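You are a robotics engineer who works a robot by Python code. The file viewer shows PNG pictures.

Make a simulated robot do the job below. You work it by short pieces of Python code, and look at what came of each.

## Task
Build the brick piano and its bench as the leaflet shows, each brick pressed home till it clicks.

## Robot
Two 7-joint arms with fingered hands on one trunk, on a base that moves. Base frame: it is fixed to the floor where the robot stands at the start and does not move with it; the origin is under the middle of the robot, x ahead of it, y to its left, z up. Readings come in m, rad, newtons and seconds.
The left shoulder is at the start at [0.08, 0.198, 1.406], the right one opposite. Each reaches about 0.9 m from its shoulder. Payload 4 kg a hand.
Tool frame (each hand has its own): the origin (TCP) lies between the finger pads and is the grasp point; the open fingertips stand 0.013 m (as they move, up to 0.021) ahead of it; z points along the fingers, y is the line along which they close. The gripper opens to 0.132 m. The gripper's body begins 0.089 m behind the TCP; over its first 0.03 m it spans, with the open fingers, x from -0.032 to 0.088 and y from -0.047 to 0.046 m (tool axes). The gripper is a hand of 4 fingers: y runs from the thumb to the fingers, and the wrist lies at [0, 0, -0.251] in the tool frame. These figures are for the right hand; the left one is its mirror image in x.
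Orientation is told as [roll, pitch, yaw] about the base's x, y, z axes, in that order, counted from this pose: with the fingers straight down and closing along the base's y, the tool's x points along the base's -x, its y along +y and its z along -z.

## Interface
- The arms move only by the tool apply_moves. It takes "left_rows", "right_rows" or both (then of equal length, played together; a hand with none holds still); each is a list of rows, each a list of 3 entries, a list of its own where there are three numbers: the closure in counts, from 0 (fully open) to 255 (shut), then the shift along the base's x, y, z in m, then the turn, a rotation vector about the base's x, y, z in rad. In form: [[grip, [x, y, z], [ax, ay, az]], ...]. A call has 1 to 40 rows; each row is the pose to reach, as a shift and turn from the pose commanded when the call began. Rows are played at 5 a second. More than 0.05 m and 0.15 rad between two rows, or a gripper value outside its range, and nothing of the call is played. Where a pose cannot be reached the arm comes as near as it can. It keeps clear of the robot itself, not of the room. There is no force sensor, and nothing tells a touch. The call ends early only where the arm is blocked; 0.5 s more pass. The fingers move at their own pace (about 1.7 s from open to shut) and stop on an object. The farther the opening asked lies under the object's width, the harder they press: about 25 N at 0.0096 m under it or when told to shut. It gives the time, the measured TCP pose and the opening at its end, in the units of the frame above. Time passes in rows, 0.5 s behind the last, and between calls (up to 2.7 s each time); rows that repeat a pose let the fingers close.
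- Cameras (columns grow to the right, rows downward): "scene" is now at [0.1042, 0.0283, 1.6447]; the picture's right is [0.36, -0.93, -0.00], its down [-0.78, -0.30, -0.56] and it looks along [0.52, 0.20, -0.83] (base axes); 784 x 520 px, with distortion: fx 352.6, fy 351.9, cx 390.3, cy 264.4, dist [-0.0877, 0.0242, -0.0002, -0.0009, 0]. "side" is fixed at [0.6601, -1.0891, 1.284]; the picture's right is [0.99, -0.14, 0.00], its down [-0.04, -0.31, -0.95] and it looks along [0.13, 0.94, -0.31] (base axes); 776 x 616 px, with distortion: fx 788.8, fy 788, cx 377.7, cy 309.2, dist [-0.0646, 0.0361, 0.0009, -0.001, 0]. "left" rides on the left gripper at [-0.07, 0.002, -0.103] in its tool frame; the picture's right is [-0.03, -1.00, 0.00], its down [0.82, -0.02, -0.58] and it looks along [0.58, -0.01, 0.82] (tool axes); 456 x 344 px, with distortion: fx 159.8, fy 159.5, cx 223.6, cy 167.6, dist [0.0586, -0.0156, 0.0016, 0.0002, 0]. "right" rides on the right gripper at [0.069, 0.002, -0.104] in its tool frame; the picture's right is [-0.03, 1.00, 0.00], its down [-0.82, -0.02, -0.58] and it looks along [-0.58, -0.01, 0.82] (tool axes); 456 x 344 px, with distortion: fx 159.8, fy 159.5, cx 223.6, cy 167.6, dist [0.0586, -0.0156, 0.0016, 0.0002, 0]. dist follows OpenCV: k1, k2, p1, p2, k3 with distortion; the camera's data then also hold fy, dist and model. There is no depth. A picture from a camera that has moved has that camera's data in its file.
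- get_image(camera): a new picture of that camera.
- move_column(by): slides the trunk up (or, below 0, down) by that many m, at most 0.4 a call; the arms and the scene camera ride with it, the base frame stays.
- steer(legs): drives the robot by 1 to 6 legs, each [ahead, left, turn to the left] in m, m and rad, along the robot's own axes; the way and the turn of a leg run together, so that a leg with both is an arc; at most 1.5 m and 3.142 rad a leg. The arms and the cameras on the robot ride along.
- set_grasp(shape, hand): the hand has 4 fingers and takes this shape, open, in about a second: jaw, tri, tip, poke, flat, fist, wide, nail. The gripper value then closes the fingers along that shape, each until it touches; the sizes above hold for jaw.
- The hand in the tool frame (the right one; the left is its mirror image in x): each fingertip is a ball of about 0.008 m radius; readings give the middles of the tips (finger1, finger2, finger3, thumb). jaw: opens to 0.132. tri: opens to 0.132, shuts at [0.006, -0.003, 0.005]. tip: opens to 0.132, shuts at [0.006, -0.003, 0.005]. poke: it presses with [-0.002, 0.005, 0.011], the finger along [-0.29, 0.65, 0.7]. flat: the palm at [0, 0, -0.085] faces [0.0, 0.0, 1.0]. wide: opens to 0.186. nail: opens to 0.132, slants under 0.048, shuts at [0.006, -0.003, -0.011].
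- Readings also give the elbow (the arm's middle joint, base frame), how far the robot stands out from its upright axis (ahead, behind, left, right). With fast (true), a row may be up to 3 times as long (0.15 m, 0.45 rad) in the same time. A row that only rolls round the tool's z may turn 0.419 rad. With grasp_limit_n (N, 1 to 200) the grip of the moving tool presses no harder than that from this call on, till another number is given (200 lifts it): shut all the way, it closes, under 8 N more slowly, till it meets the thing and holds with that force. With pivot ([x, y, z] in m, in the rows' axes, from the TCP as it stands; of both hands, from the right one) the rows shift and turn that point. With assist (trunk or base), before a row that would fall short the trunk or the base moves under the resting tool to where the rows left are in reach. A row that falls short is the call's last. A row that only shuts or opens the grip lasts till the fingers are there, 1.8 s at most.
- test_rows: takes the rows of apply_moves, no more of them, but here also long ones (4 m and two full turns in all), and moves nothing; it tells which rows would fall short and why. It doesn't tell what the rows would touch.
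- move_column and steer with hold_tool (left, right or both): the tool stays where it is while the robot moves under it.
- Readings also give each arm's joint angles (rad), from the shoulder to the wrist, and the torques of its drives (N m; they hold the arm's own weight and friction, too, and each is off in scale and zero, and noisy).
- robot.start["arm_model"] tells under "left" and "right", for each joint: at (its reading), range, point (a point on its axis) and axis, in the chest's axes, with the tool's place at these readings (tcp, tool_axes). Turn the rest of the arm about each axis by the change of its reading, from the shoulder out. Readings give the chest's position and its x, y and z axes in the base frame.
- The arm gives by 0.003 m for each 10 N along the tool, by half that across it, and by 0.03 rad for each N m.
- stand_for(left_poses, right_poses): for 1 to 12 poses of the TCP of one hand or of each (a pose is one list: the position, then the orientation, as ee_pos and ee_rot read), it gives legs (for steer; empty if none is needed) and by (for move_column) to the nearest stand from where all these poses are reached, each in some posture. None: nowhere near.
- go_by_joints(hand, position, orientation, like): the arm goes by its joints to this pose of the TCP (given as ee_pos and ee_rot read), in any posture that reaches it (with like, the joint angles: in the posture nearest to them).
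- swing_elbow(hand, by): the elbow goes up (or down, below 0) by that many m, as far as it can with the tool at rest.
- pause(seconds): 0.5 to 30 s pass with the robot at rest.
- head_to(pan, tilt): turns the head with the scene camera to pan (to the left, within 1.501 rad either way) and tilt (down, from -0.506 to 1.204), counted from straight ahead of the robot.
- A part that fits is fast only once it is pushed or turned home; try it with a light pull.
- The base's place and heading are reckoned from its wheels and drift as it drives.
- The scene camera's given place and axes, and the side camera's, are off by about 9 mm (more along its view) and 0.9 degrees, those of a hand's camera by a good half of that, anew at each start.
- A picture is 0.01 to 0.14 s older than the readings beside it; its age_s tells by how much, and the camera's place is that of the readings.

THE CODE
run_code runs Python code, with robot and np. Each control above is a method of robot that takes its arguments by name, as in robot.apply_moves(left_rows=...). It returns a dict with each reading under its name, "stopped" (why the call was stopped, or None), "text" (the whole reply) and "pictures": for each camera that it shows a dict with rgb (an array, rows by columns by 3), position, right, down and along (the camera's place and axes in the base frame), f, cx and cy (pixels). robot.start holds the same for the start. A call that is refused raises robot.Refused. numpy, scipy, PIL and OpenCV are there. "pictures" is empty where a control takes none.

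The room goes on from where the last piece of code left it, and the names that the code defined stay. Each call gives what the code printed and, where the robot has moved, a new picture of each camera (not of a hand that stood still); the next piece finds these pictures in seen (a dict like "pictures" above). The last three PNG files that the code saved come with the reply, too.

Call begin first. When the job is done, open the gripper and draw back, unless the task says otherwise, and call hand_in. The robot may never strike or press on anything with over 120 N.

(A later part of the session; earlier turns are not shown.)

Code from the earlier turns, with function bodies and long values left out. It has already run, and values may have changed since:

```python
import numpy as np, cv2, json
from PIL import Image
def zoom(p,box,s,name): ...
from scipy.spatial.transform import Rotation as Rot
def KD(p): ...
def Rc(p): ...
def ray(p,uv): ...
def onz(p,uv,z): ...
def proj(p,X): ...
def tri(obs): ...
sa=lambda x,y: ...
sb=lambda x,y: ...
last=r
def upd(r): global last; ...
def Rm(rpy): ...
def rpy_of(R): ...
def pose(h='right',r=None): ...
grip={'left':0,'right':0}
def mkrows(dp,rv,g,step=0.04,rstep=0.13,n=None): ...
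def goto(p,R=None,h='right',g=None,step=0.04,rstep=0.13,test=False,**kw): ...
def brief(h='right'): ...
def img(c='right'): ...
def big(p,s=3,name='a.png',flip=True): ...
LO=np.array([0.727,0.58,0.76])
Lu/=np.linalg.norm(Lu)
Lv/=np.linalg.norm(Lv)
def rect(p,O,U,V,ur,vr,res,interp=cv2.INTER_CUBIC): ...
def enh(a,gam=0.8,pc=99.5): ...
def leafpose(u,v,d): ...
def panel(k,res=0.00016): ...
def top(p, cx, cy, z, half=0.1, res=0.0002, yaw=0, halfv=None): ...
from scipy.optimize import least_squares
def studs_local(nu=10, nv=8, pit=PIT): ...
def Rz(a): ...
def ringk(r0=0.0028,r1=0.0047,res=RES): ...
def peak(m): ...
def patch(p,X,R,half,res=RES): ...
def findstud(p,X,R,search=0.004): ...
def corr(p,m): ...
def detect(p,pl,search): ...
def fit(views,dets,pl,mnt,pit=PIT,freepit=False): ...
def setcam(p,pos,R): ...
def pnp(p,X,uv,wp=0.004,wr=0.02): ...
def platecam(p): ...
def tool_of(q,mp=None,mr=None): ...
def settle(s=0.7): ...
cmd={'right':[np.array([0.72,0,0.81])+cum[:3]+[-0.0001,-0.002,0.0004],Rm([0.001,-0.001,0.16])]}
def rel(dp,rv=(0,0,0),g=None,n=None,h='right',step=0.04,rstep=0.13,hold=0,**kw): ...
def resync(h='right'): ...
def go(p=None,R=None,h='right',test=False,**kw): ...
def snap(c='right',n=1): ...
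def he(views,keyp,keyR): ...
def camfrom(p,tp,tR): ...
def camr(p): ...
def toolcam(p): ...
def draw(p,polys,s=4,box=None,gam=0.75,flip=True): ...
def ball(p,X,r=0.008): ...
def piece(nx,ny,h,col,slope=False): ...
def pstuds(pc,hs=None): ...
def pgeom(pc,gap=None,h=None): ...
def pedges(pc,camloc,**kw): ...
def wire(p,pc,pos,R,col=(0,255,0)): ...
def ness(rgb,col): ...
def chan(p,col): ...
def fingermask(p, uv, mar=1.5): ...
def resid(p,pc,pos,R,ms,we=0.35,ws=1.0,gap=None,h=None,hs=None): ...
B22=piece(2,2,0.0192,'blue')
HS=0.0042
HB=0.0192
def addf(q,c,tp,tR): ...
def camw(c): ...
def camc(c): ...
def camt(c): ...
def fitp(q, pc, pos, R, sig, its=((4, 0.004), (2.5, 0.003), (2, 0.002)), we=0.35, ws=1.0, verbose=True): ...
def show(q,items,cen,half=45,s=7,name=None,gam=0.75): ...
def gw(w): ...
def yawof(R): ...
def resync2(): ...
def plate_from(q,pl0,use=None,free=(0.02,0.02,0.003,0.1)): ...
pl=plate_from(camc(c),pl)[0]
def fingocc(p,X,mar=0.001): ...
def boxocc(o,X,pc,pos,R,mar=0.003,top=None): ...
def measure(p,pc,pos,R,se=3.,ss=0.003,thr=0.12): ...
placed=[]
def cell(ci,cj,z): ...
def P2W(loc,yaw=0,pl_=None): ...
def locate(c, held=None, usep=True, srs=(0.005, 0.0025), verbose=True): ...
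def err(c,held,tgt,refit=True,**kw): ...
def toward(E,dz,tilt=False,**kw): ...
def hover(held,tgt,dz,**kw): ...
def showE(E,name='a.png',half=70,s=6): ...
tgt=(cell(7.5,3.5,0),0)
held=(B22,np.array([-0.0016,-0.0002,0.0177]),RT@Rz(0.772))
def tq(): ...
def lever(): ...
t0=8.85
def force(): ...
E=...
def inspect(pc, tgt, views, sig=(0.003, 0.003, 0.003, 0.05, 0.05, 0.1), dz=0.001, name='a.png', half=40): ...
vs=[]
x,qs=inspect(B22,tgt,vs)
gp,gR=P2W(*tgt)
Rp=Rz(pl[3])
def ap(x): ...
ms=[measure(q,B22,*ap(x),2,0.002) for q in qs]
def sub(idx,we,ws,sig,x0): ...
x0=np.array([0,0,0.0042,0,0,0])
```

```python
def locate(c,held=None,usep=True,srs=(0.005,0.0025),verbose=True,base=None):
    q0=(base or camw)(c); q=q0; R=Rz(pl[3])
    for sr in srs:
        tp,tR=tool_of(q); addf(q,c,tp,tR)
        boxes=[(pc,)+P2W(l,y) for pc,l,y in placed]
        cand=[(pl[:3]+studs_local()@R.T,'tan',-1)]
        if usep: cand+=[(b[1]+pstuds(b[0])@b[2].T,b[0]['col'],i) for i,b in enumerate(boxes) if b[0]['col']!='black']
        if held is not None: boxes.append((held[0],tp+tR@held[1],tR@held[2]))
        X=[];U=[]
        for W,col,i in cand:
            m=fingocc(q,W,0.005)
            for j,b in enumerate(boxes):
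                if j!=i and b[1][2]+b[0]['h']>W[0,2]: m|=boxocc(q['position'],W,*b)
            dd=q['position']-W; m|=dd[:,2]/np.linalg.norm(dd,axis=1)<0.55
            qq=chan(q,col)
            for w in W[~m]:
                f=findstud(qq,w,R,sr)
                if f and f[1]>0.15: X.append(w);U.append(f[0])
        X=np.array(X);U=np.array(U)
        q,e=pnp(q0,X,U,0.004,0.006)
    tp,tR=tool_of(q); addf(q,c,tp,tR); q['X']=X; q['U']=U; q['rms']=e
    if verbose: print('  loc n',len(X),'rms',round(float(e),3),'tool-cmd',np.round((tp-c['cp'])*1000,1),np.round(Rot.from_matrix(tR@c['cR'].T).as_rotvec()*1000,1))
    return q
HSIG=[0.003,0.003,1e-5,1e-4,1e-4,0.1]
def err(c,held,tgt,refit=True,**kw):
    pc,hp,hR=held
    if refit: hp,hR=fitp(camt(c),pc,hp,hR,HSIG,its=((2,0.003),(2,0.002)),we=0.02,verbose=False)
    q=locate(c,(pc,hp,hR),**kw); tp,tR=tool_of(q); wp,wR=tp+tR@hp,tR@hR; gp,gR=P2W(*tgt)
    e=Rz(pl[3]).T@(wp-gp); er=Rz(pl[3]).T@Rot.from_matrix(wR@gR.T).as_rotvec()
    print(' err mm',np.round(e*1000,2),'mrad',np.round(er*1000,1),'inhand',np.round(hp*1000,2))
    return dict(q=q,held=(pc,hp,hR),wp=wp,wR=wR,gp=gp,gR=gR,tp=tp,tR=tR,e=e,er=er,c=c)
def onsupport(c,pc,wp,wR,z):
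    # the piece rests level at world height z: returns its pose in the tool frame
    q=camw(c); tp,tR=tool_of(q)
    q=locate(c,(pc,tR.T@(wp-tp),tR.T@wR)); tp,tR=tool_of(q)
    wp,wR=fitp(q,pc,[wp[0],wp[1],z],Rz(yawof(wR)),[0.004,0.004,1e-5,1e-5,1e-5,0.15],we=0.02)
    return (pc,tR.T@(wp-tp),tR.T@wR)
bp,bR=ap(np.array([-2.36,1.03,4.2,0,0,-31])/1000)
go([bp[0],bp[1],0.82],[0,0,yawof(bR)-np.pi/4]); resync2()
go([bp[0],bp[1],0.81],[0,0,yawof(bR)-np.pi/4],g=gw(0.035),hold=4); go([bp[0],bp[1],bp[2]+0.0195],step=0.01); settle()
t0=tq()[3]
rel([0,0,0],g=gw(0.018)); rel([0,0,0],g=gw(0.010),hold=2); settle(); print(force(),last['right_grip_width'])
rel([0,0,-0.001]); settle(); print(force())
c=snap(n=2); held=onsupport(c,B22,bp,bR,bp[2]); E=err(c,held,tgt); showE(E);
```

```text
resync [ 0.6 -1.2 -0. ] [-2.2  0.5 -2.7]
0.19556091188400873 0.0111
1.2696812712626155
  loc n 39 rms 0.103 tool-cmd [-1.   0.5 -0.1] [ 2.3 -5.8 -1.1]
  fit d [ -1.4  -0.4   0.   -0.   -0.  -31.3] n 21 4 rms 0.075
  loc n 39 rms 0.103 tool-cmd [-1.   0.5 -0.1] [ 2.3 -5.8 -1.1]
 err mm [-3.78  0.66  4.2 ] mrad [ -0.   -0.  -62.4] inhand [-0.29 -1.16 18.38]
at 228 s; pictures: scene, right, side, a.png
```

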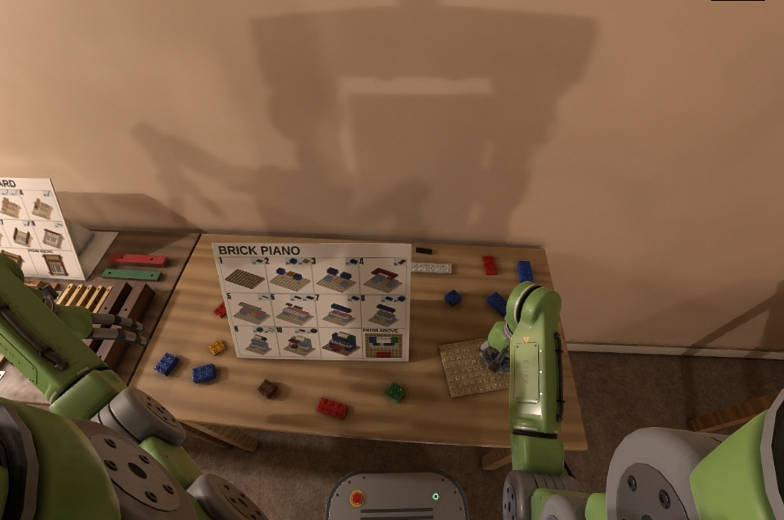

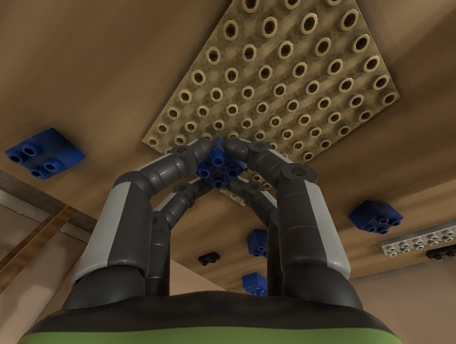

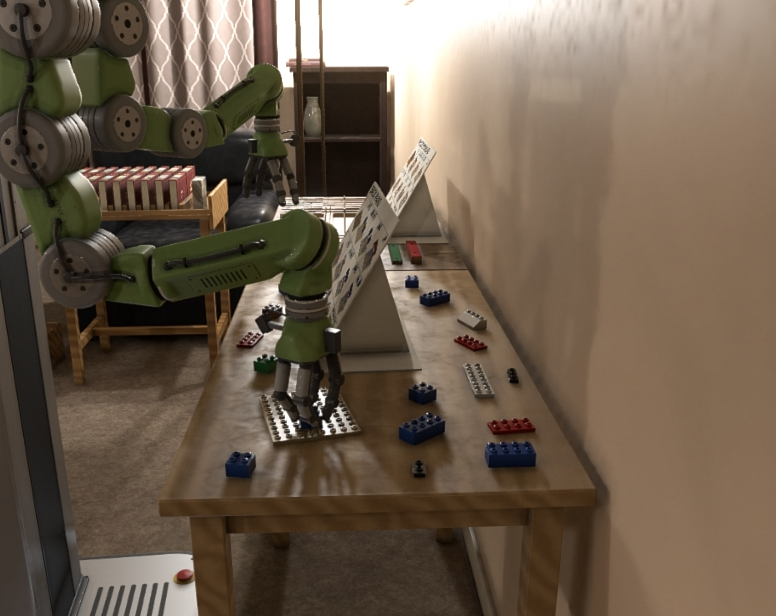

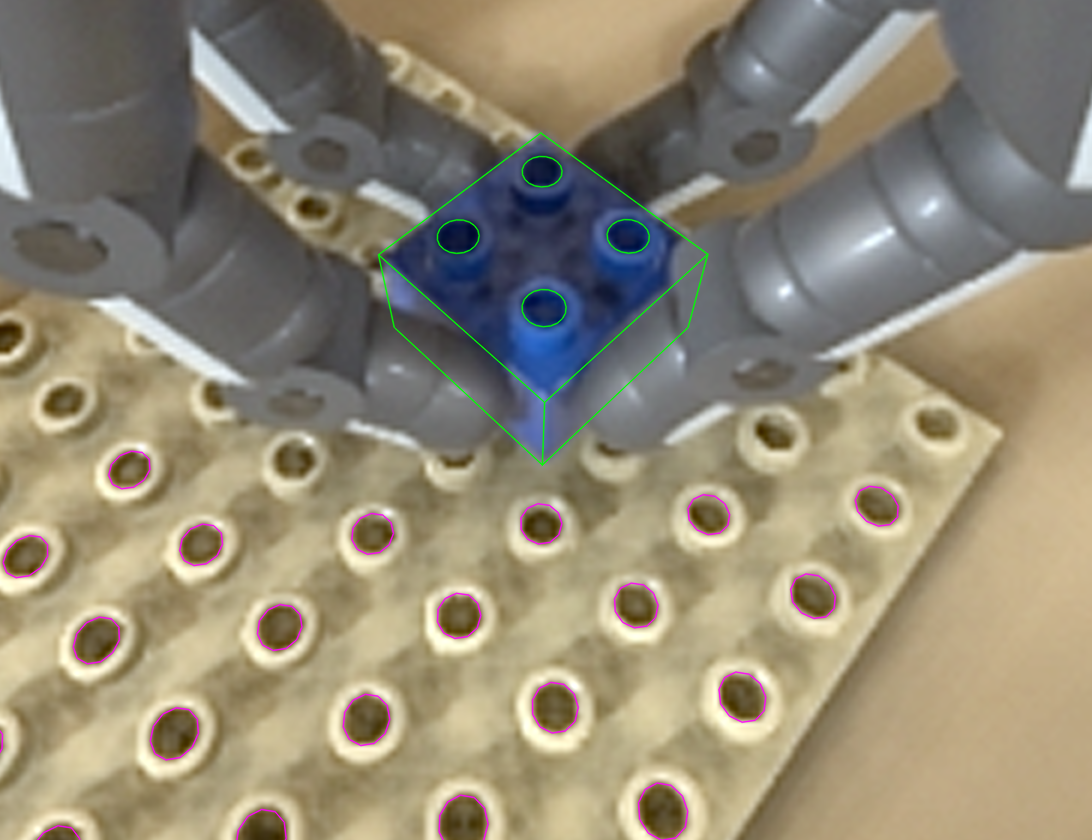

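```python
rel([0,0,0.0025]); settle(0.5); E=err(snap(n=2),held,tgt)
for k in range(3):
    toward(E,0.0055); settle(); E=err(snap(n=2),held,tgt)
    if np.linalg.norm(E['e'][:2])<0.0003 and abs(E['er'][2])<0.008: break
t0=tq()[3]
for i in range(9):
    rel([0,0,-0.001]); settle(0.5); E=err(snap(n=2),held,tgt,verbose=False); print(i,'F',round(force(),1),last['right_grip_width'])
    if force()>12: break
showE(E);
```

```text
loc n 39 rms 0.096 tool-cmd [-1.2  0.1 -0.9] [ 1.7 -6.3 -1.1]
 err mm [-3.97  0.22  5.96] mrad [ -0.6  -0.4 -62.2] inhand [-0.4  -1.18 18.38]
  loc n 39 rms 0.086 tool-cmd [-1.6  0.3 -0.7] [ 1.5 -4.4  2.6]
 err mm [-0.17  0.25  5.69] mrad [-1.   1.5 12.3] inhand [-0.51 -0.96 18.38]
  loc n 40 rms 0.093 tool-cmd [-0.7 -0.  -1. ] [ 0.8 -2.2  1.3]
 err mm [ 0.84 -0.19  5.15] mrad [-1.4  3.7  4.3] inhand [-0.38 -0.8  18.38]
  loc n 39 rms 0.087 tool-cmd [-1.   0.5 -0.7] [ 0.8 -2.5  5.6]
 err mm [-0.46  0.59  5.8 ] mrad [ -1.4   3.4 -10. ] inhand [-0.26 -0.94 18.38]
 err mm [-0.68  0.12  5.34] mrad [ -2.1   4.6 -19.2] inhand [-0.24 -0.94 18.38]
0 F -0.4 0.0112
 err mm [-0.86 -0.32  4.04] mrad [ -2.1   4.1 -25.3] inhand [-0.35 -1.01 18.38]
1 F 0.4 0.0118
 err mm [ 0.1  -0.17  3.4 ] mrad [ -2.5   3.4 -10.8] inhand [-0.39 -0.93 18.38]
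2 F 0.9 0.0109
 err mm [ 0.34 -0.49  2.78] mrad [ -1.7   3.9 -10.2] inhand [-0.77 -0.81 18.38]
3 F 2.8 0.012
 err mm [ 0.54 -0.64  2.51] mrad [-2.9  3.  -6. ] inhand [-0.98 -0.95 18.38]
4 F 4.9 0.0114
 err mm [ 0.74 -0.98  1.84] mrad [-2.3  2.9 -8.4] inhand [-1.43 -1.05 18.38]
5 F 6.3 0.012
 err mm [ 0.72 -0.97  1.63] mrad [-2.2  3.7 -8.4] inhand [-1.39 -1.12 18.38]
6 F 6.0 0.0113
 err mm [ 1.33 -1.45  0.84] mrad [-3.4  2.7 -8.6] inhand [-2.02 -1.17 18.38]
7 F 8.6 0.0115
 err mm [ 1.65 -1.75  0.36] mrad [-3.5  1.9 -3.3] inhand [-2.42 -1.14 18.38]
8 F 9.2 0.0127
at 244 s; pictures: scene, right, side, a.png
```

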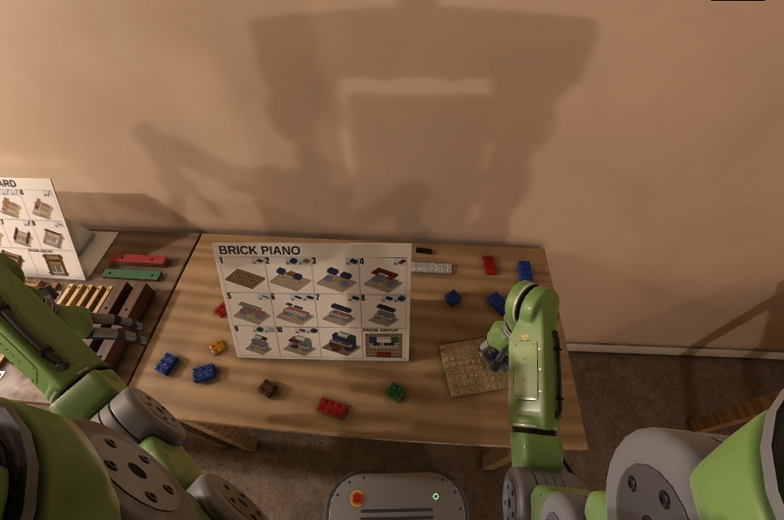

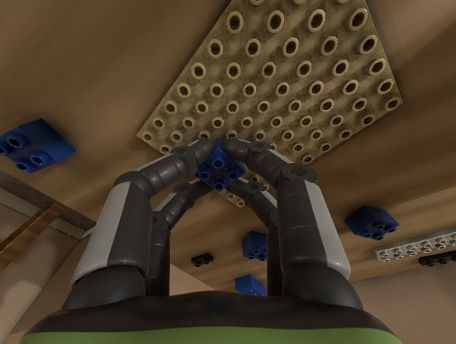

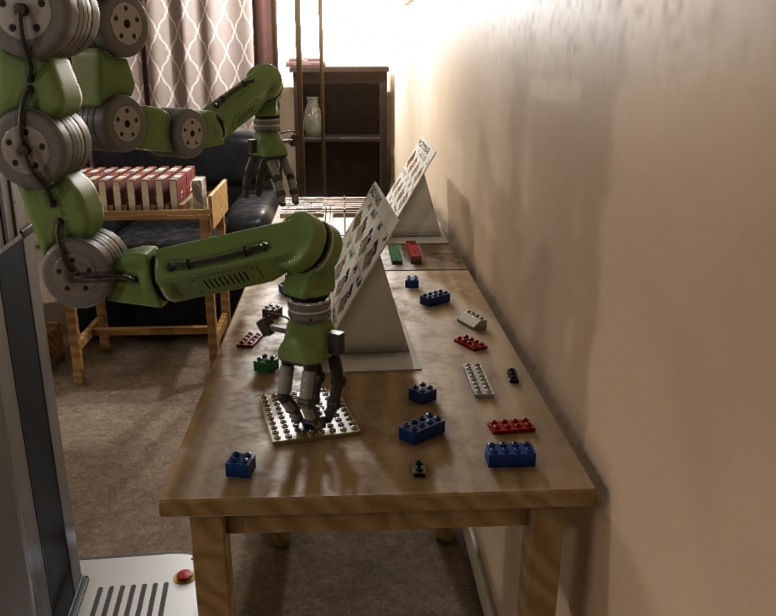

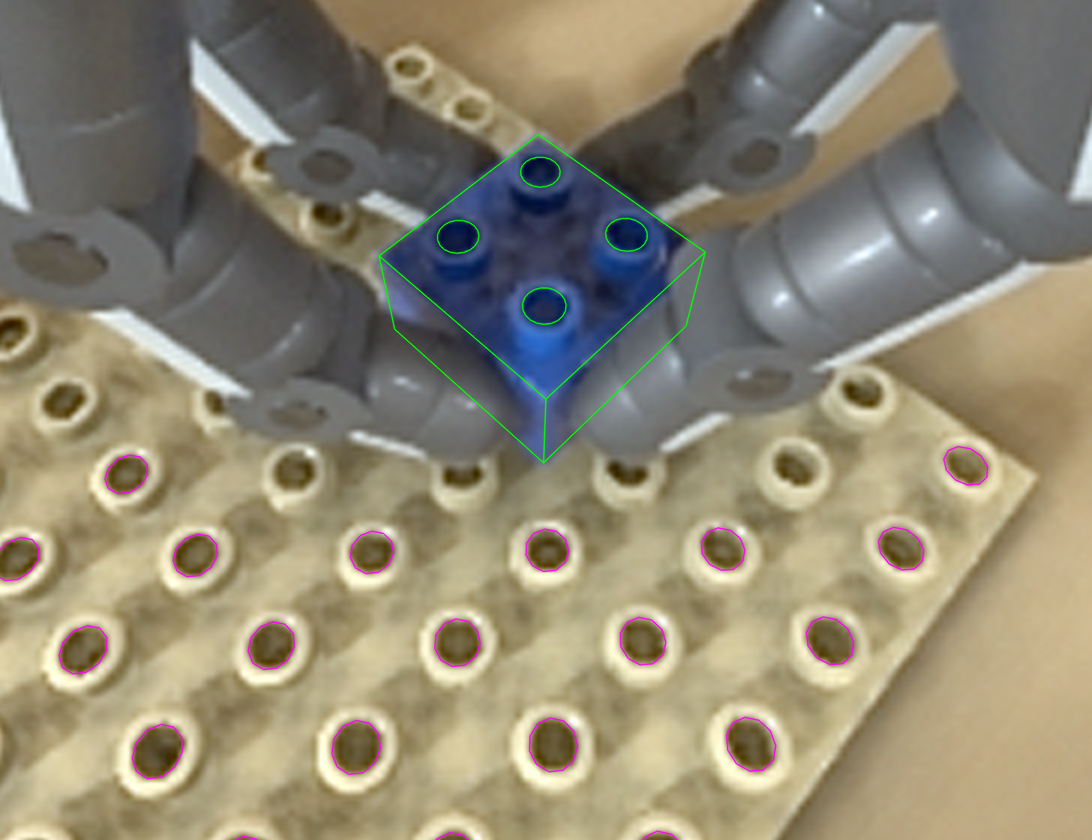

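```python
rel([0,0,0.003]); settle(0.5); print(force())
rel([0,0,0],g=gw(0.02),hold=1); rel([0,0,0],g=gw(0.035)); rel([0,0,0.025],n=2); rel([0,0,0],g=0); settle()
def inspect(pc,tgt,views,sig=(0.003,0.003,0.003,0.05,0.05,0.1),dz=0.001,name='a.png',half=40,we=0.02,verbose=False):
    gp,gR=P2W(*tgt); placed.append((dict(pc,col='black'),tgt[0]+[0,0,0.002],tgt[1]))
    try: qs=[locate(c,verbose=verbose) for c in views]
    finally: placed.pop()
    x=np.array([0,0,dz,0,0,0.]); sig=np.array(sig); Rp=Rz(pl[3]); ap=lambda x:(gp+Rp@x[:3],Rot.from_rotvec(Rp@x[3:]).as_matrix()@gR)
    for se,ss in ((3,0.004),(2,0.003),(2,0.002)):
        ms=[measure(q,pc,*ap(x),se,ss) for q in qs]
        s=least_squares(lambda x:np.concatenate([resid(q,pc,*ap(x),m,we) for q,m in zip(qs,ms)]+[0.15*x/sig]),x,loss='soft_l1',f_scale=0.15,x_scale=0.001); x=s.x
    topc=x[:3]+np.cross(x[3:],[0,0,pc['h']+HS])
    print('INSPECT mm',np.round(x[:3]*1000,2),'top',np.round(topc[:2]*1000,2),'mrad',np.round(x[3:]*1000,1),[(len(m[0]),len(m[1])) for m in ms],round(float(np.sqrt(np.mean(s.fun**2))),3),'loc',[(len(q['X']),round(float(q['rms']),2)) for q in qs])
    if name: Image.fromarray(np.hstack([show(q,[(pc,)+ap(x)],gp+[0,0,pc['h']/2],half,int(560/2/half)) for q in qs])).save(name)
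    return x,qs
def looks(tgt,pc,yaw=None,ds=((0.035,0),(-0.025,0)),up=0.03):
    gp,gR=P2W(*tgt); vs=[]; Rt=cmd['right'][1] if yaw is None else Rm([0,0,yaw])
    for dx,dy in ds:
        go(gp+[0,0,pc['h']+up]+Rt@np.array([-dx,dy,0]),Rt); settle(0.6); vs.append(snap(n=2))
    return vs
vs=looks(tgt,B22); x,qs=inspect(B22,tgt,vs,dz=0.003)
```

```text
3.755693783188943
INSPECT mm [0.11 0.04 3.64] top [0.1  0.17] mrad [-5.7 -0.3 -1.1] [(104, 4), (68, 4)] 0.035 loc [(50, 0.09), (66, 0.09)]
at 254 s; pictures: scene, right, side, a.png
```

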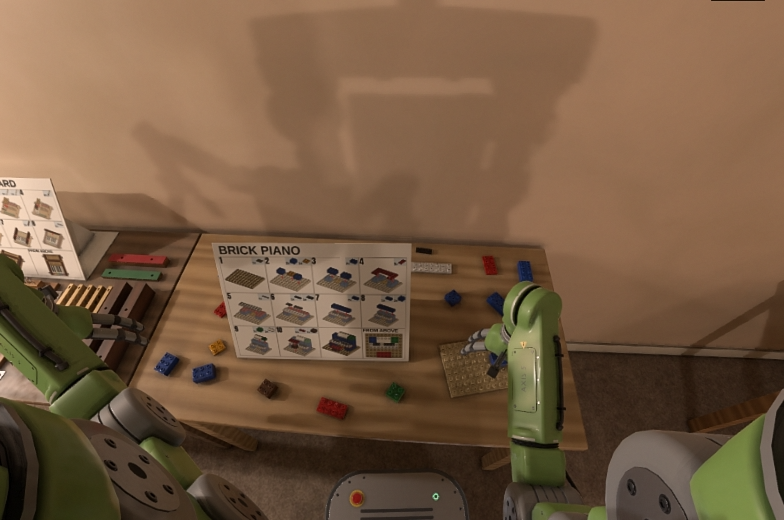

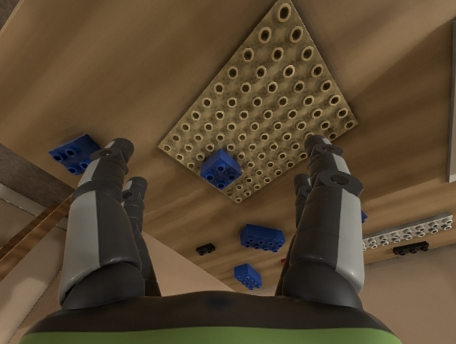

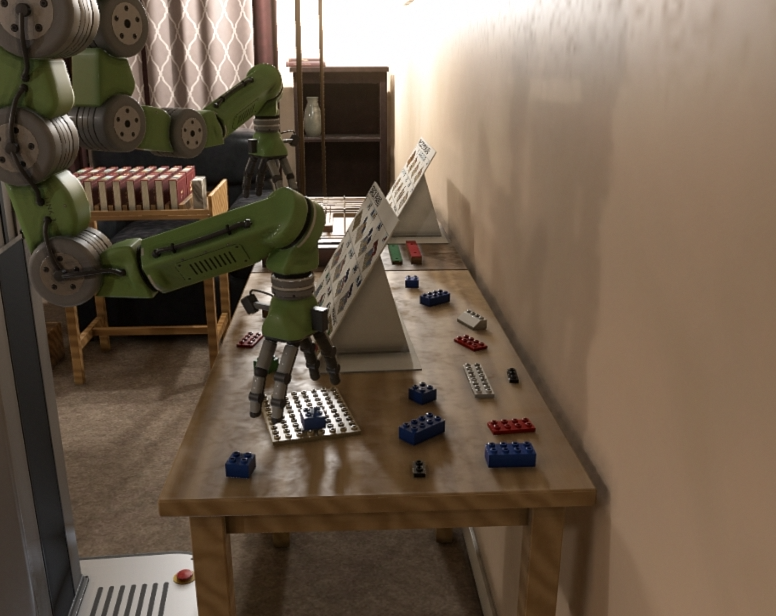

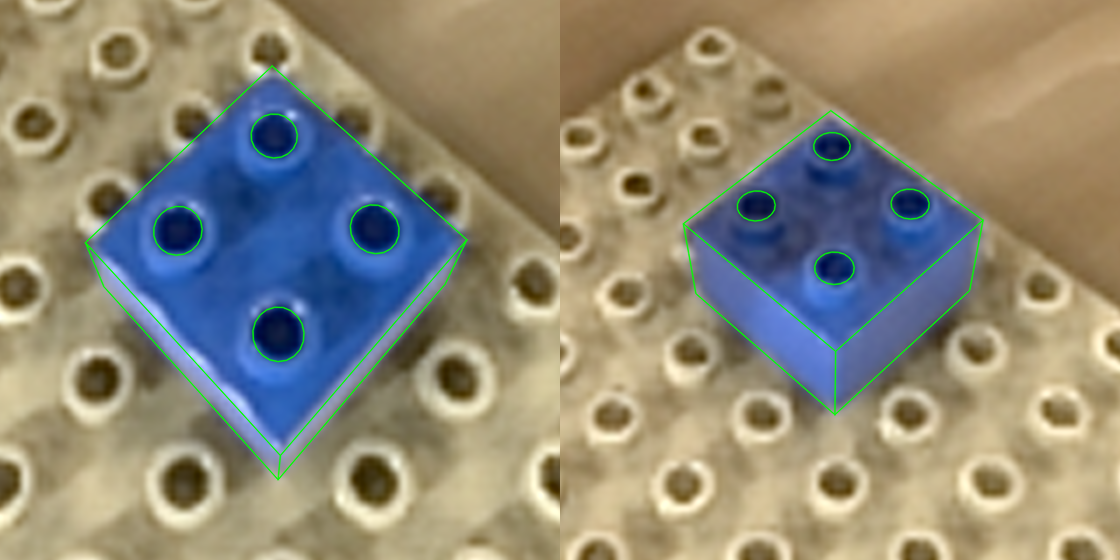

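```python
def upd_pl(c=None):
    # move the plate estimate so that it agrees with the commanded frame
    global pl
    c=c or snap(n=2); q=locate(c,verbose=False); tp,tR=tool_of(q)
    dy=Rot.from_matrix(c['cR']@tR.T).as_rotvec()[2]; new=c['cp']+Rz(dy)@(pl[:3]-tp)
    print('  plate shift',np.round((new-pl[:3])*1000,1),round(dy*1000,1),len(q['X']),round(float(q['rms']),2)); pl=np.r_[new[:2],pl[2],pl[3]+dy]
def press(loc,yaw,off=(0.018,0),Fmax=50,step=0.0015,g=255,look=True,up=0.015,tipz=0.013,nmax=30):
    # loc: plate-local point on the stud tops
    global t0
    Rt=Rm([0,0,pl[3]+yaw]); w,_=P2W(loc); o=np.array([off[0],off[1],tipz])
    go(w+[0,0,up]-Rt@o,Rt,g=g,hold=(8 if grip['right']!=g else 0)); go(w+[0,0,0.004]-Rt@o,step=0.01); settle(0.6)
    q=locate(snap(),verbose=False); tp,tR=tool_of(q); e=tp+tR@o-w; print(' press offset',np.round(e*1000,1),len(q['X']))
    rel([-e[0],-e[1],0.0015-e[2]]); settle(0.5); t0=tq()[3]; log=[]; dz=0
    for i in range(nmax):
        rel([0,0,-step]); dz+=step; F=force()
        if look:
            settle(0.5); F=force(); c=snap(); q=locate(c,verbose=False); tp,tR=tool_of(q); z=(tp+tR@o-w)[2]; log.append((round(dz*1000,1),round(F,1),round(z*1000,2),round(c['tips'][[0,3],2].mean()*1000,1)))
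        else: log.append((round(dz*1000,1),round(F,1)))
        if F>Fmax or last['stopped']: break
    print(' '.join(str(tuple(float(v) for v in l)) for l in log)); return log
log=press(cell(7.5,3.5,HB+HS+0.0036),0,Fmax=45)
c=snap(); big(c)
```

```text
press offset [-0.5  0.4  3.1] 48
(1.5, -0.2, 0.4, 4.9) (3.0, 3.3, -0.24, 4.5) (4.5, 7.7, -0.51, 4.5) (6.0, 9.2, -0.94, 4.5) (7.5, 11.3, -1.54, 4.5) (9.0, 11.4, -3.11, 4.5) (10.5, 12.9, -3.84, 4.0) (12.0, 14.3, -3.97, 4.0) (13.5, 17.0, -4.15, 4.0) (15.0, 22.8, -4.46, 4.0) (16.5, 24.6, -4.63, 4.0) (18.0, 27.6, -4.69, 4.0) (19.5, 33.1, -4.9, 4.0) (21.0, 35.5, -5.0, 4.0) (22.5, 39.2, -5.24, 4.4) (24.0, 42.1, -5.4, 4.4) (25.5, 44.5, -5.52, 3.6) (27.0, 49.2, -5.68, 3.0)
at 277 s; pictures: scene, right, left, side, a.png
```

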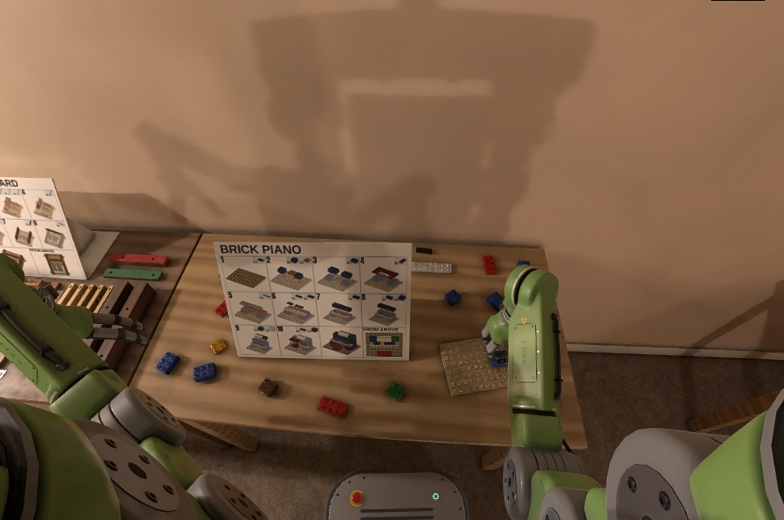

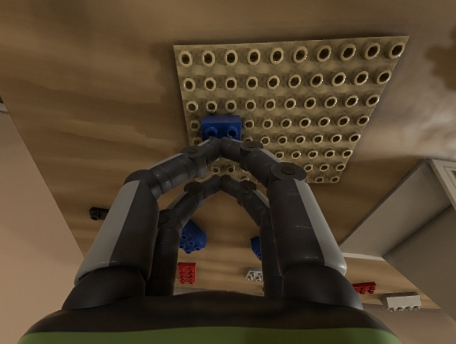

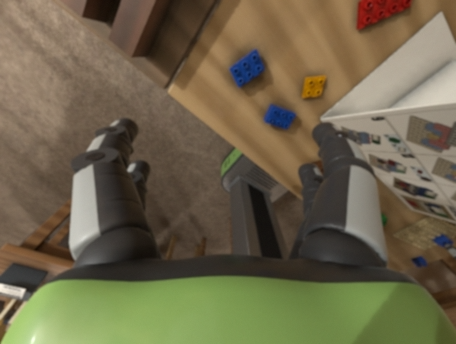

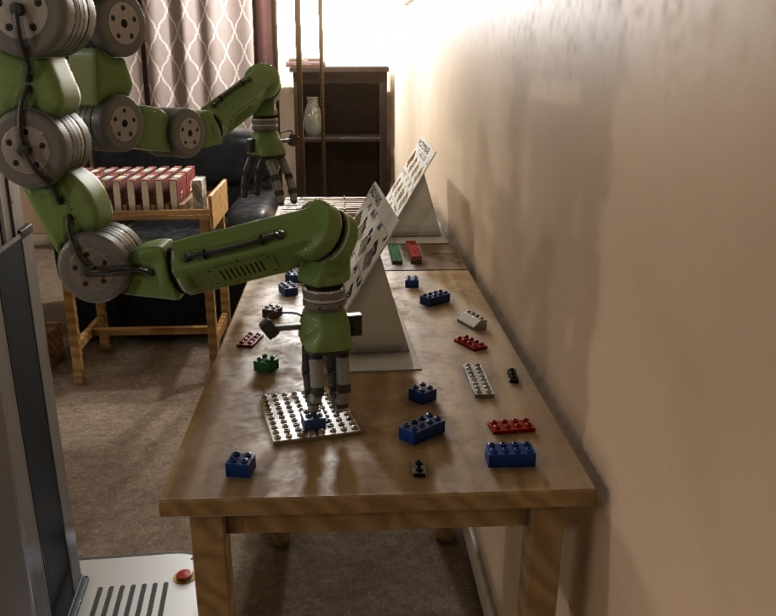

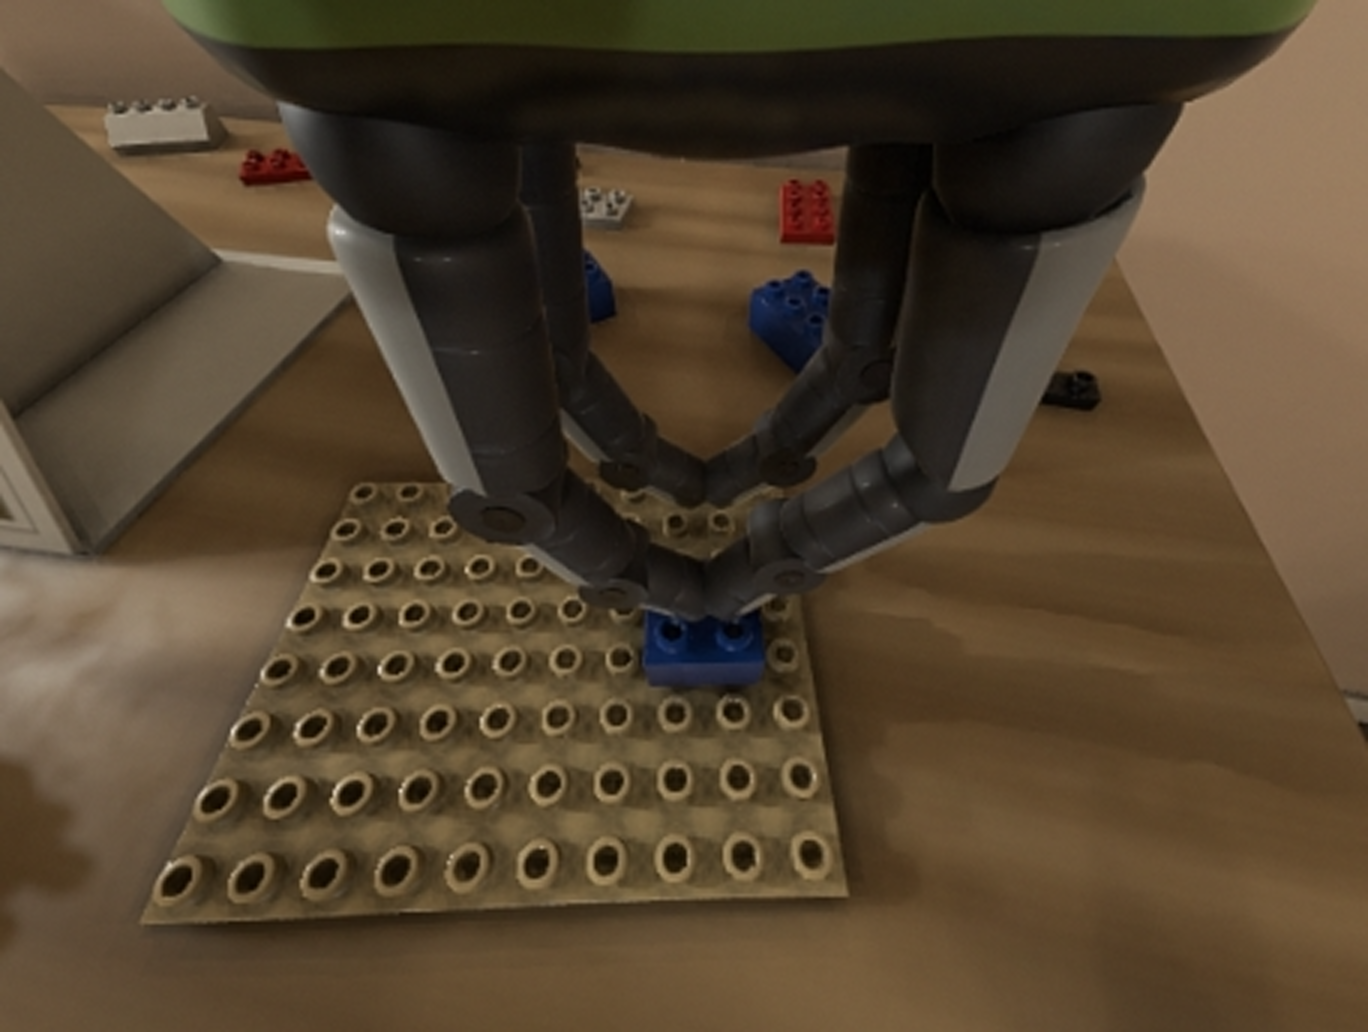

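```python
rel([0,0,0.045],step=0.012); rel([0,0,0],g=0)
vs=looks(tgt,B22); x,qs=inspect(B22,tgt,vs,dz=0.0)
placed.append((B22,)+tgt); upd_pl()
```

```text
INSPECT mm [0.08 0.03 0.37] top [-0.15  0.13] mrad [ -4.2 -10.1   0.3] [(102, 4), (73, 4)] 0.019 loc [(67, 0.09), (56, 0.07)]
  plate shift [1.3 1.3 0.6] 2.2 60 0.08
at 283 s; pictures: scene, right, left, side, a.png
```

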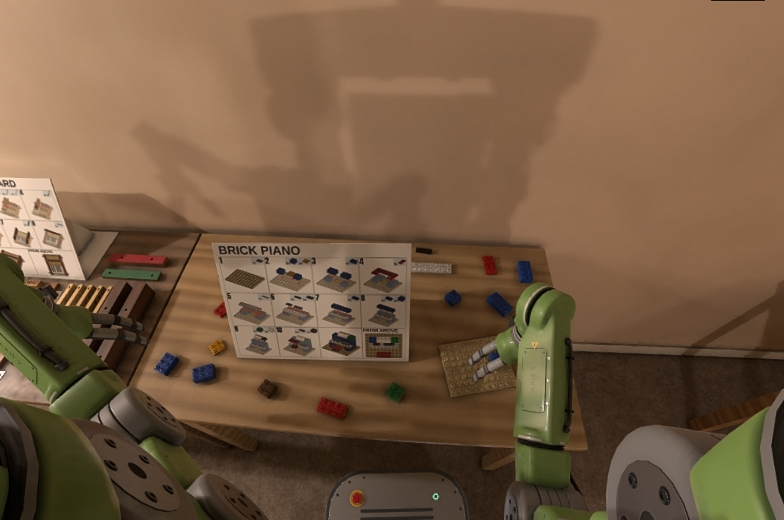

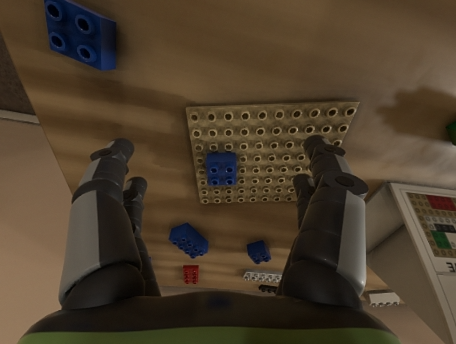

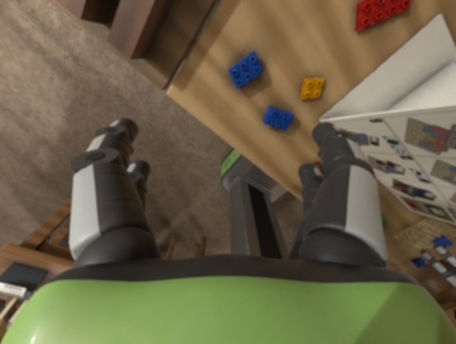

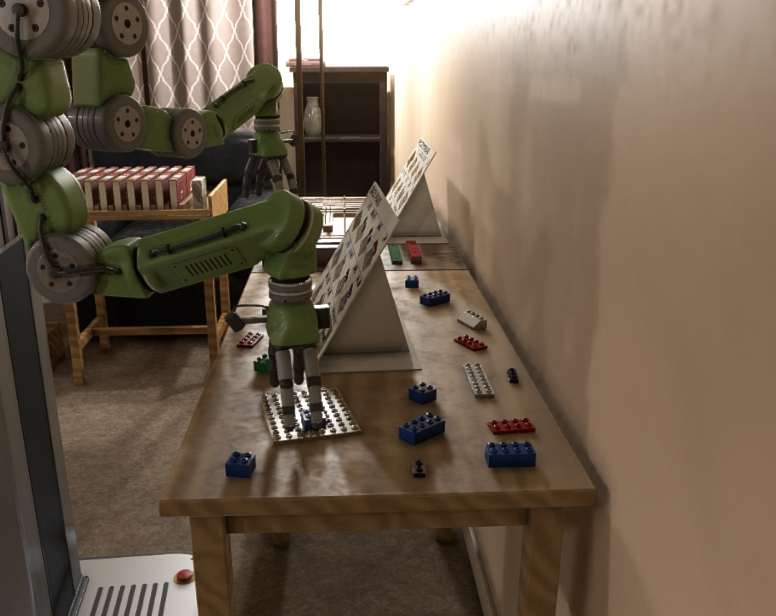

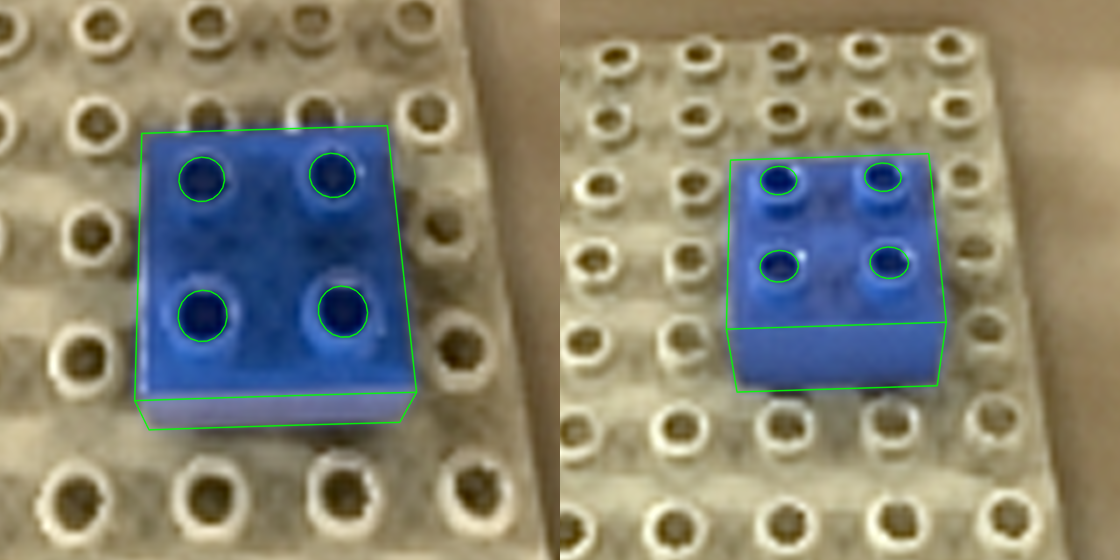

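```python
AM=robot.start['arm_model']
def fk(q,h='right',chest=None):
    m=AM[h]; P_=np.array(m['point'],float); A=np.array(m['axis'],float); A/=np.linalg.norm(A,axis=1)[:,None]
    R=np.eye(3); t=np.zeros(3); pts=[]; axs=[]
    for i in range(7):
        pts.append(R@P_[i]+t); axs.append(R@A[i]); Ri=Rot.from_rotvec(A[i]*(q[i]-m['at'][i])).as_matrix()
        t=t+R@(P_[i]-Ri@P_[i]); R=R@Ri
    tcp=R@np.array(m['tcp'])+t; TR=R@np.array(m['tool_axes']).T
    cp,cR=chest if chest is not None else (np.array(last['chest position']),np.array(last['chest axes']).T)
    return np.array(pts)@cR.T+cp,cp+cR@tcp,cR@TR,np.array(axs)@cR.T
pts,tcp,TR,axs=fk(last['right_joint angles']); print(pts,tcp,last['right_ee_pos'],last['right_elbow'],last['chest position'])
sd=img('side')
pls=[(np.vstack([pts,tcp]),(255,0,0))]+[(ball(sd,p,r),(0,255,255)) for p,r in zip(pts,[0.06,0.065,0.06,0.055,0.045,0.045,0.04])]
pls+=[(np.array([LO,LO+0.42*Lu,LO+0.42*Lu+0.302*Lv,LO+0.302*Lv,LO]),(0,255,0))]
Image.fromarray(draw(sd,pls,2,(0,0,600,616),flip=False)).save('a.png')
print(last['text'])
```

```text
[[ 0.3852  0.0035  1.4395]
 [ 0.3852  0.0034  1.3395]
 [ 0.3404  0.0119  1.1778]
 [ 0.3864  0.003   1.0125]
 [ 0.4884 -0.0167  1.0063]
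 [ 0.6834 -0.0541  1.0666]
 [ 0.6832 -0.0535  0.9966]] [ 0.683  -0.0521  0.8153] [0.6839, -0.052, 0.816] [0.3844, 0.0003, 1.0134] [0.3067, 0.2014, 1.3392]
t: 282.9
left_ee_pos: [0.6605, 0.7591, 0.9696]
left_ee_rot: [0.001, -0.007, 0.601]
left_grip_width: 0.1317
left_shape: jaw
left_fingertips: [[-0.0179, 0.0739, 0.0041], [0.0175, 0.0737, 0.0054], [0.0179, -0.0748, 0.0051], [-0.0177, -0.0745, 0.0057]]
left_joint angles: [0.925, -0.087, 1.264, 0.777, 1.012, -2.534, 2.26]
left_joint torques: [0.55, 12.55, 12.58, 6.51, 0.01, -0.12, 0.09]
left_elbow: [0.4771, 0.519, 1.1422]
right_ee_pos: [0.6839, -0.052, 0.816]
right_ee_rot: [0.009, 0.0, 0.126]
right_grip_width: 0.1317
right_shape: jaw
right_fingertips: [[0.018, 0.0742, 0.0053], [-0.0183, 0.0739, 0.0053], [-0.018, -0.074, 0.0051], [0.0196, -0.0735, 0.0052]]
right_joint angles: [0.188, -0.274, 0.339, 1.801, 2.253, 2.382, 0.361]
right_joint torques: [0.12, 3.1, 9.19, 8.39, -0.03, -0.05, 0.06]
right_elbow: [0.3844, 0.0003, 1.0134]
trunk travel left (down, up): [-0.75, 0.09]
robot x, y, heading: [0.3072, 0.1999, -0.002]
stands out: [0.439, 0.275, 0.643, 0.337]
chest position: [0.3067, 0.2014, 1.3392]
chest axes: [[1.0, -0.0021, -0.0013], [0.0021, 1.0, -0.0008], [0.0013, 0.0008, 1.0]]
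head pan, tilt: [0.0, 0.949]
at 283 s; pictures: a.png
```

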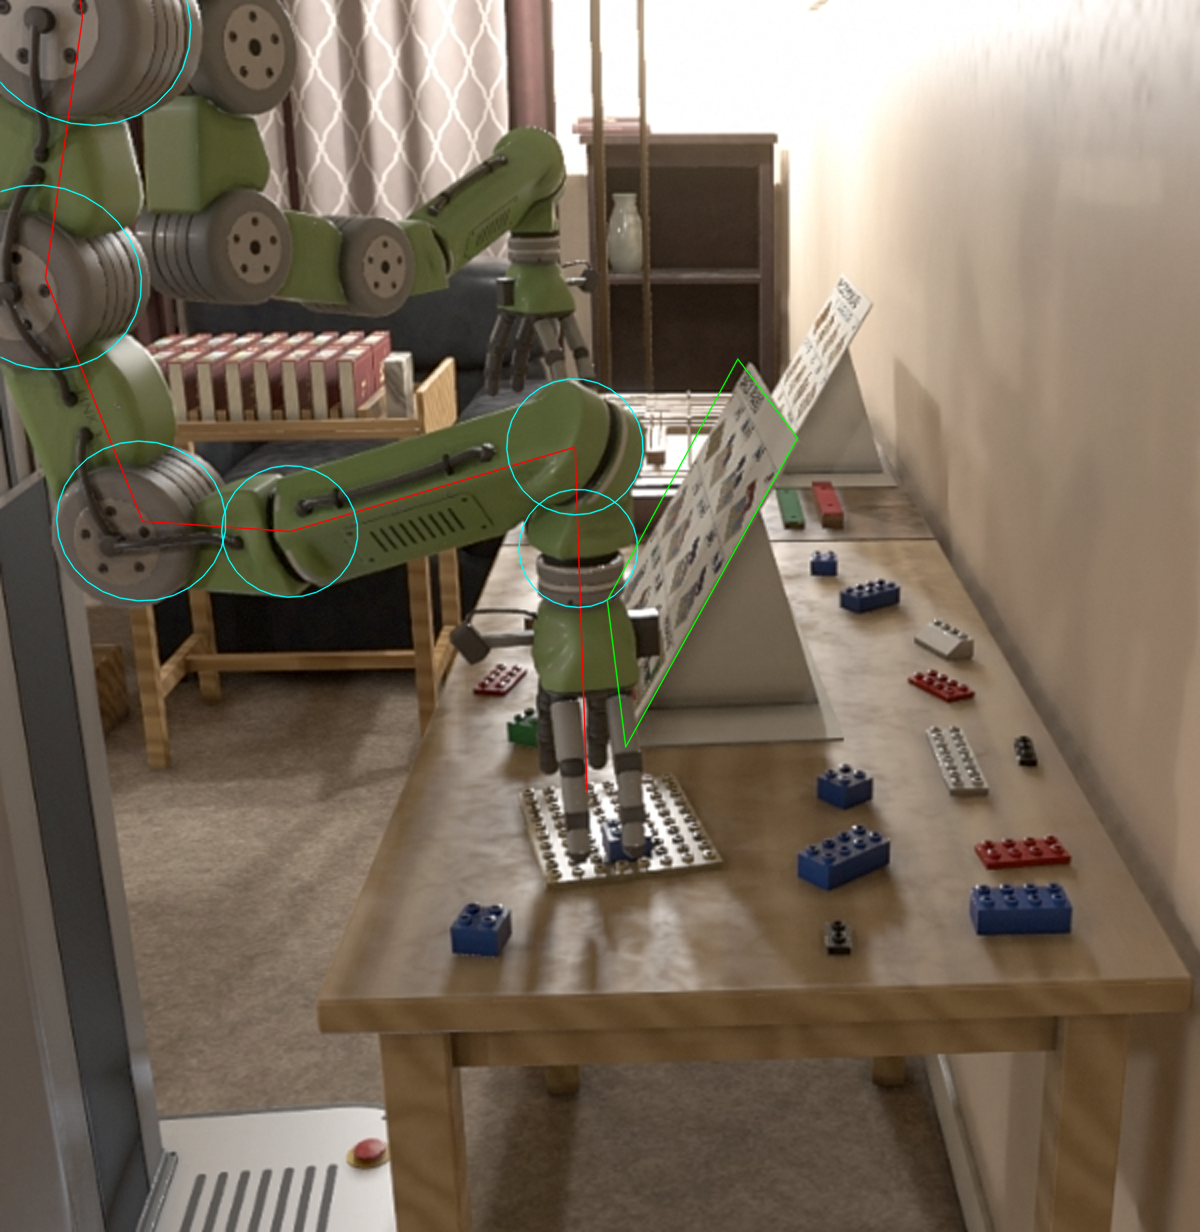

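```python
LA=np.array([0.724,0.157,0.76]);LB=np.array([0.730,0.582,0.76])
LT=[LA+[0.146,0,0.266],LB+[0.146,0,0.266]]
obs=[]
for s in np.linspace(0,1,43):
    a=LA*(1-s)+LB*s
    for t in np.linspace(0,1,31): obs.append(a+t*np.array([0.146,0,0.266]))
    for t in np.linspace(0,1,22): obs.append((a+[0.125,0,0.21])*(1-t)+(a+[0.19,0,0])*t)
obs=np.array(obs)
from scipy.spatial import cKDTree
OT=cKDTree(obs)
def spheres(pts,tcp,TR,w=0.05):
    S=[];rad=[0.065,0.07,0.068,0.065,0.047,0.047,0.04]
    for i in range(6):
        for t in np.linspace(0,1,9): S.append(np.r_[pts[i]*(1-t)+pts[i+1]*t,rad[i]*(1-t)+rad[i+1]*t])
    for z,r in ((-0.16,0.04),(-0.135,0.045),(-0.11,0.052)): S.append(np.r_[tcp+TR@[0,0,z],r])
    S.append(np.r_[tcp+TR@[0.075,0,-0.115],0.025]); S.append(np.r_[tcp+TR@[-0.04,0,-0.125],0.025])
    for sx in(-1,1):
        for sy in(-1,1):
            for z,y in ((-0.07,0.04+w*0.08),(-0.045,0.035+w*0.22),(-0.02,0.025+w*0.35),(0.003,0.008+w/2)): S.append(np.r_[tcp+TR@[sx*0.018,sy*y,z],0.013])
    return np.array(S)
def wallx(y): return 1.062+(y+0.26)*0.075
def clear(q,chest=None,w=0.05,h='right'):
    pts,tcp,TR,_=fk(q,h,chest); S=spheres(pts,tcp,TR,w); d=OT.query(S[:,:3])[0]-S[:,3]
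    return d.min(),(wallx(S[:,1])-S[:,0]-S[:,3]).min()
RNG=np.array(AM['right']['range'])
def ik(p,R,q0,chest=None,wq=0.003,h='right',qpref=None):
    qpref=q0 if qpref is None else qpref
    def f(q):
        _,t,TR,_=fk(q,h,chest); return np.r_[t-p,0.2*Rot.from_matrix(TR@R.T).as_rotvec(),wq*(q-qpref)]
    s=least_squares(f,np.clip(q0,RNG[:,0]+0.021,RNG[:,1]-0.021),bounds=(RNG[:,0]+0.02,RNG[:,1]-0.02)); return s.x,np.linalg.norm(s.fun[:6])
far={'slope':(1.06,0.39),'r1':(1.02,0.25),'b24':(1.015,0.545),'b22':(0.99,0.69),'r2':(0.87,0.65),'k13':(1.05,0.085)}
for stand in [(0.41,0.45,1.0,1.42),(0.41,0.40,1.0,1.36),(0.41,0.40,0.6,1.38),(0.41,0.45,0.3,1.34)]:
    chest=(np.array([stand[0],stand[1],stand[3]]),Rz(stand[2])); print(stand)
    for n,xy in far.items():
        o=[]
        for q0 in ([0.8,0.6,0.0,0.6,2.6,1.6,0.3],[0.8,0.6,0.0,0.6,0.5,-1.6,-2]):
            q,e=ik(np.r_[xy,0.775],Rm([0,0,0.3]),np.array(q0),chest); o.append((np.round(q,2),round(e,4),np.round(clear(q,chest),3)))
        print(' ',n,*o[0],'|',*o[1])
```

```text
(0.41, 0.45, 1.0, 1.42)
  slope [1.04 0.3  0.11 0.97 2.64 1.65 0.73] 0.0001 [-0.011 -0.012] | [ 1.05  0.27  0.16  0.93  0.49 -1.64 -1.42] 0.0001 [-0.01  -0.012]
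  r1 [1.38 0.25 0.14 1.01 2.64 1.67 0.39] 0.0001 [-0.019  0.018] | [ 1.38  0.24  0.16  1.    0.5  -1.67 -1.75] 0.0001 [-0.018  0.018]
  b24 [0.67 0.21 0.12 1.09 2.62 1.7  1.08] 0.0001 [-0.022  0.045] | [ 0.67  0.16  0.22  1.02  0.51 -1.68 -1.03] 0.0001 [-0.02   0.045]
  b22 [0.35 0.43 0.04 0.87 2.67 1.59 1.45] 0.0001 [-0.006  0.081] | [ 0.35  0.38  0.16  0.78  0.46 -1.57 -0.76] 0.0001 [-0.003  0.081]
  r2 [ 0.24 -0.04  0.14  1.38  2.58  1.79  1.48] 0.0001 [0.005 0.198] | [ 0.24 -0.12  0.31  1.27  0.54 -1.76 -0.56] 0.0001 [0.005 0.198]
  k13 [ 1.65  0.93 -0.21  0.33  2.82  1.17  0.31] 0.0149 [ 0.053 -0.012] | [ 1.65  0.93 -0.21  0.33  0.32 -1.17 -2.2 ] 0.0149 [ 0.053 -0.012]
(0.41, 0.4, 1.0, 1.36)
  slope [0.93 0.2  0.24 1.15 2.52 1.93 0.71] 0.0001 [-0.041 -0.012] | [ 0.93  0.14  0.36  1.06  0.61 -1.9  -1.19] 0.0001 [-0.041 -0.012]
  r1 [1.27 0.08 0.3  1.23 2.5  1.97 0.36] 0.0001 [-0.042  0.018] | [ 1.27  0.05  0.36  1.19  0.64 -1.95 -1.5 ] 0.0001 [-0.042  0.018]
  b24 [0.56 0.19 0.22 1.18 2.51 1.94 1.08] 0.0001 [-0.043  0.045] | [ 0.56  0.11  0.41  1.04  0.61 -1.9  -0.82] 0.0001 [-0.044  0.045]
  b22 [0.27 0.46 0.11 0.92 2.58 1.79 1.44] 0.0001 [-0.033  0.081] | [ 0.27  0.39  0.3   0.76  0.54 -1.75 -0.61] 0.0001 [-0.028  0.081]
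  r2 [0.14 0.01 0.23 1.41 2.46 2.03 1.45] 0.0001 [-0.003  0.198] | [ 0.14 -0.13  0.53  1.2   0.64 -1.95 -0.38] 0.0001 [-0.002  0.198]
  k13 [1.57 0.51 0.15 0.78 2.61 1.73 0.17] 0.0 [-0.018 -0.024] | [ 1.57  0.51  0.15  0.78  0.53 -1.73 -1.91] 0.0 [-0.018 -0.024]
(0.41, 0.4, 0.6, 1.38)
  slope [0.37 0.43 0.11 0.89 2.61 1.73 0.97] 0.0001 [-0.02  -0.012] | [ 0.37  0.39  0.22  0.82  0.52 -1.71 -1.13] 0.0001 [-0.017 -0.012]
  r1 [0.67 0.19 0.21 1.12 2.55 1.85 0.61] 0.0001 [-0.037  0.018] | [ 0.67  0.16  0.29  1.07  0.58 -1.84 -1.36] 0.0001 [-0.036  0.018]
  b24 [0.05 0.54 0.05 0.8  2.64 1.67 1.32] 0.0001 [-0.017  0.045] | [ 0.05  0.49  0.18  0.7   0.49 -1.64 -0.83] 0.0001 [-0.013  0.045]
  b22 [-0.19  1.   -0.21  0.33  2.8   1.24  1.72] 0.019 [0.016 0.094] | [-0.19  1.   -0.21  0.33  0.34 -1.24 -0.74] 0.019 [0.016 0.094]
  r2 [-0.32  0.35  0.11  1.03  2.58  1.79  1.63] 0.0001 [-0.003  0.198] | [-0.32  0.26  0.33  0.86  0.54 -1.75 -0.42] 0.0001 [-0.002  0.198]
  k13 [1.   0.52 0.1  0.77 2.64 1.66 0.37] 0.0 [-0.009 -0.024] | [ 1.    0.51  0.12  0.75  0.5  -1.65 -1.77] 0.0 [-0.009 -0.024]
(0.41, 0.45, 0.3, 1.34)
  slope [0.1  0.58 0.11 0.78 2.59 1.77 0.92] 0.0001 [-0.025 -0.012] | [ 0.1   0.54  0.22  0.69  0.54 -1.74 -1.13] 0.0001 [-0.022 -0.012]
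  r1 [0.37 0.31 0.25 1.02 2.51 1.93 0.57] 0.0001 [-0.039  0.018] | [ 0.37  0.27  0.35  0.95  0.61 -1.91 -1.33] 0.0001 [-0.04   0.018]
  b24 [-0.21  0.67  0.05  0.71  2.62  1.71  1.25] 0.0001 [-0.024  0.045] | [-0.2   0.62  0.19  0.59  0.51 -1.68 -0.86] 0.0001 [-0.02   0.045]
  b22 [-0.44  1.07 -0.21  0.33  2.77  1.31  1.64] 0.0223 [0.005 0.097] | [-0.44  1.07 -0.21  0.33  0.37 -1.31 -0.77] 0.0222 [0.005 0.097]
  r2 [-0.54  0.4   0.16  1.01  2.53  1.91  1.5 ] 0.0001 [-0.001  0.198] | [-0.54  0.3   0.42  0.8   0.58 -1.84 -0.45] 0.0001 [0.    0.198]
  k13 [0.68 0.7  0.07 0.63 2.63 1.67 0.39] 0.0 [-0.012 -0.024] | [ 0.68  0.69  0.09  0.62  0.5  -1.67 -1.74] 0.0 [-0.011 -0.024]
at 283 s; pictures: none, as the robot has not moved
```

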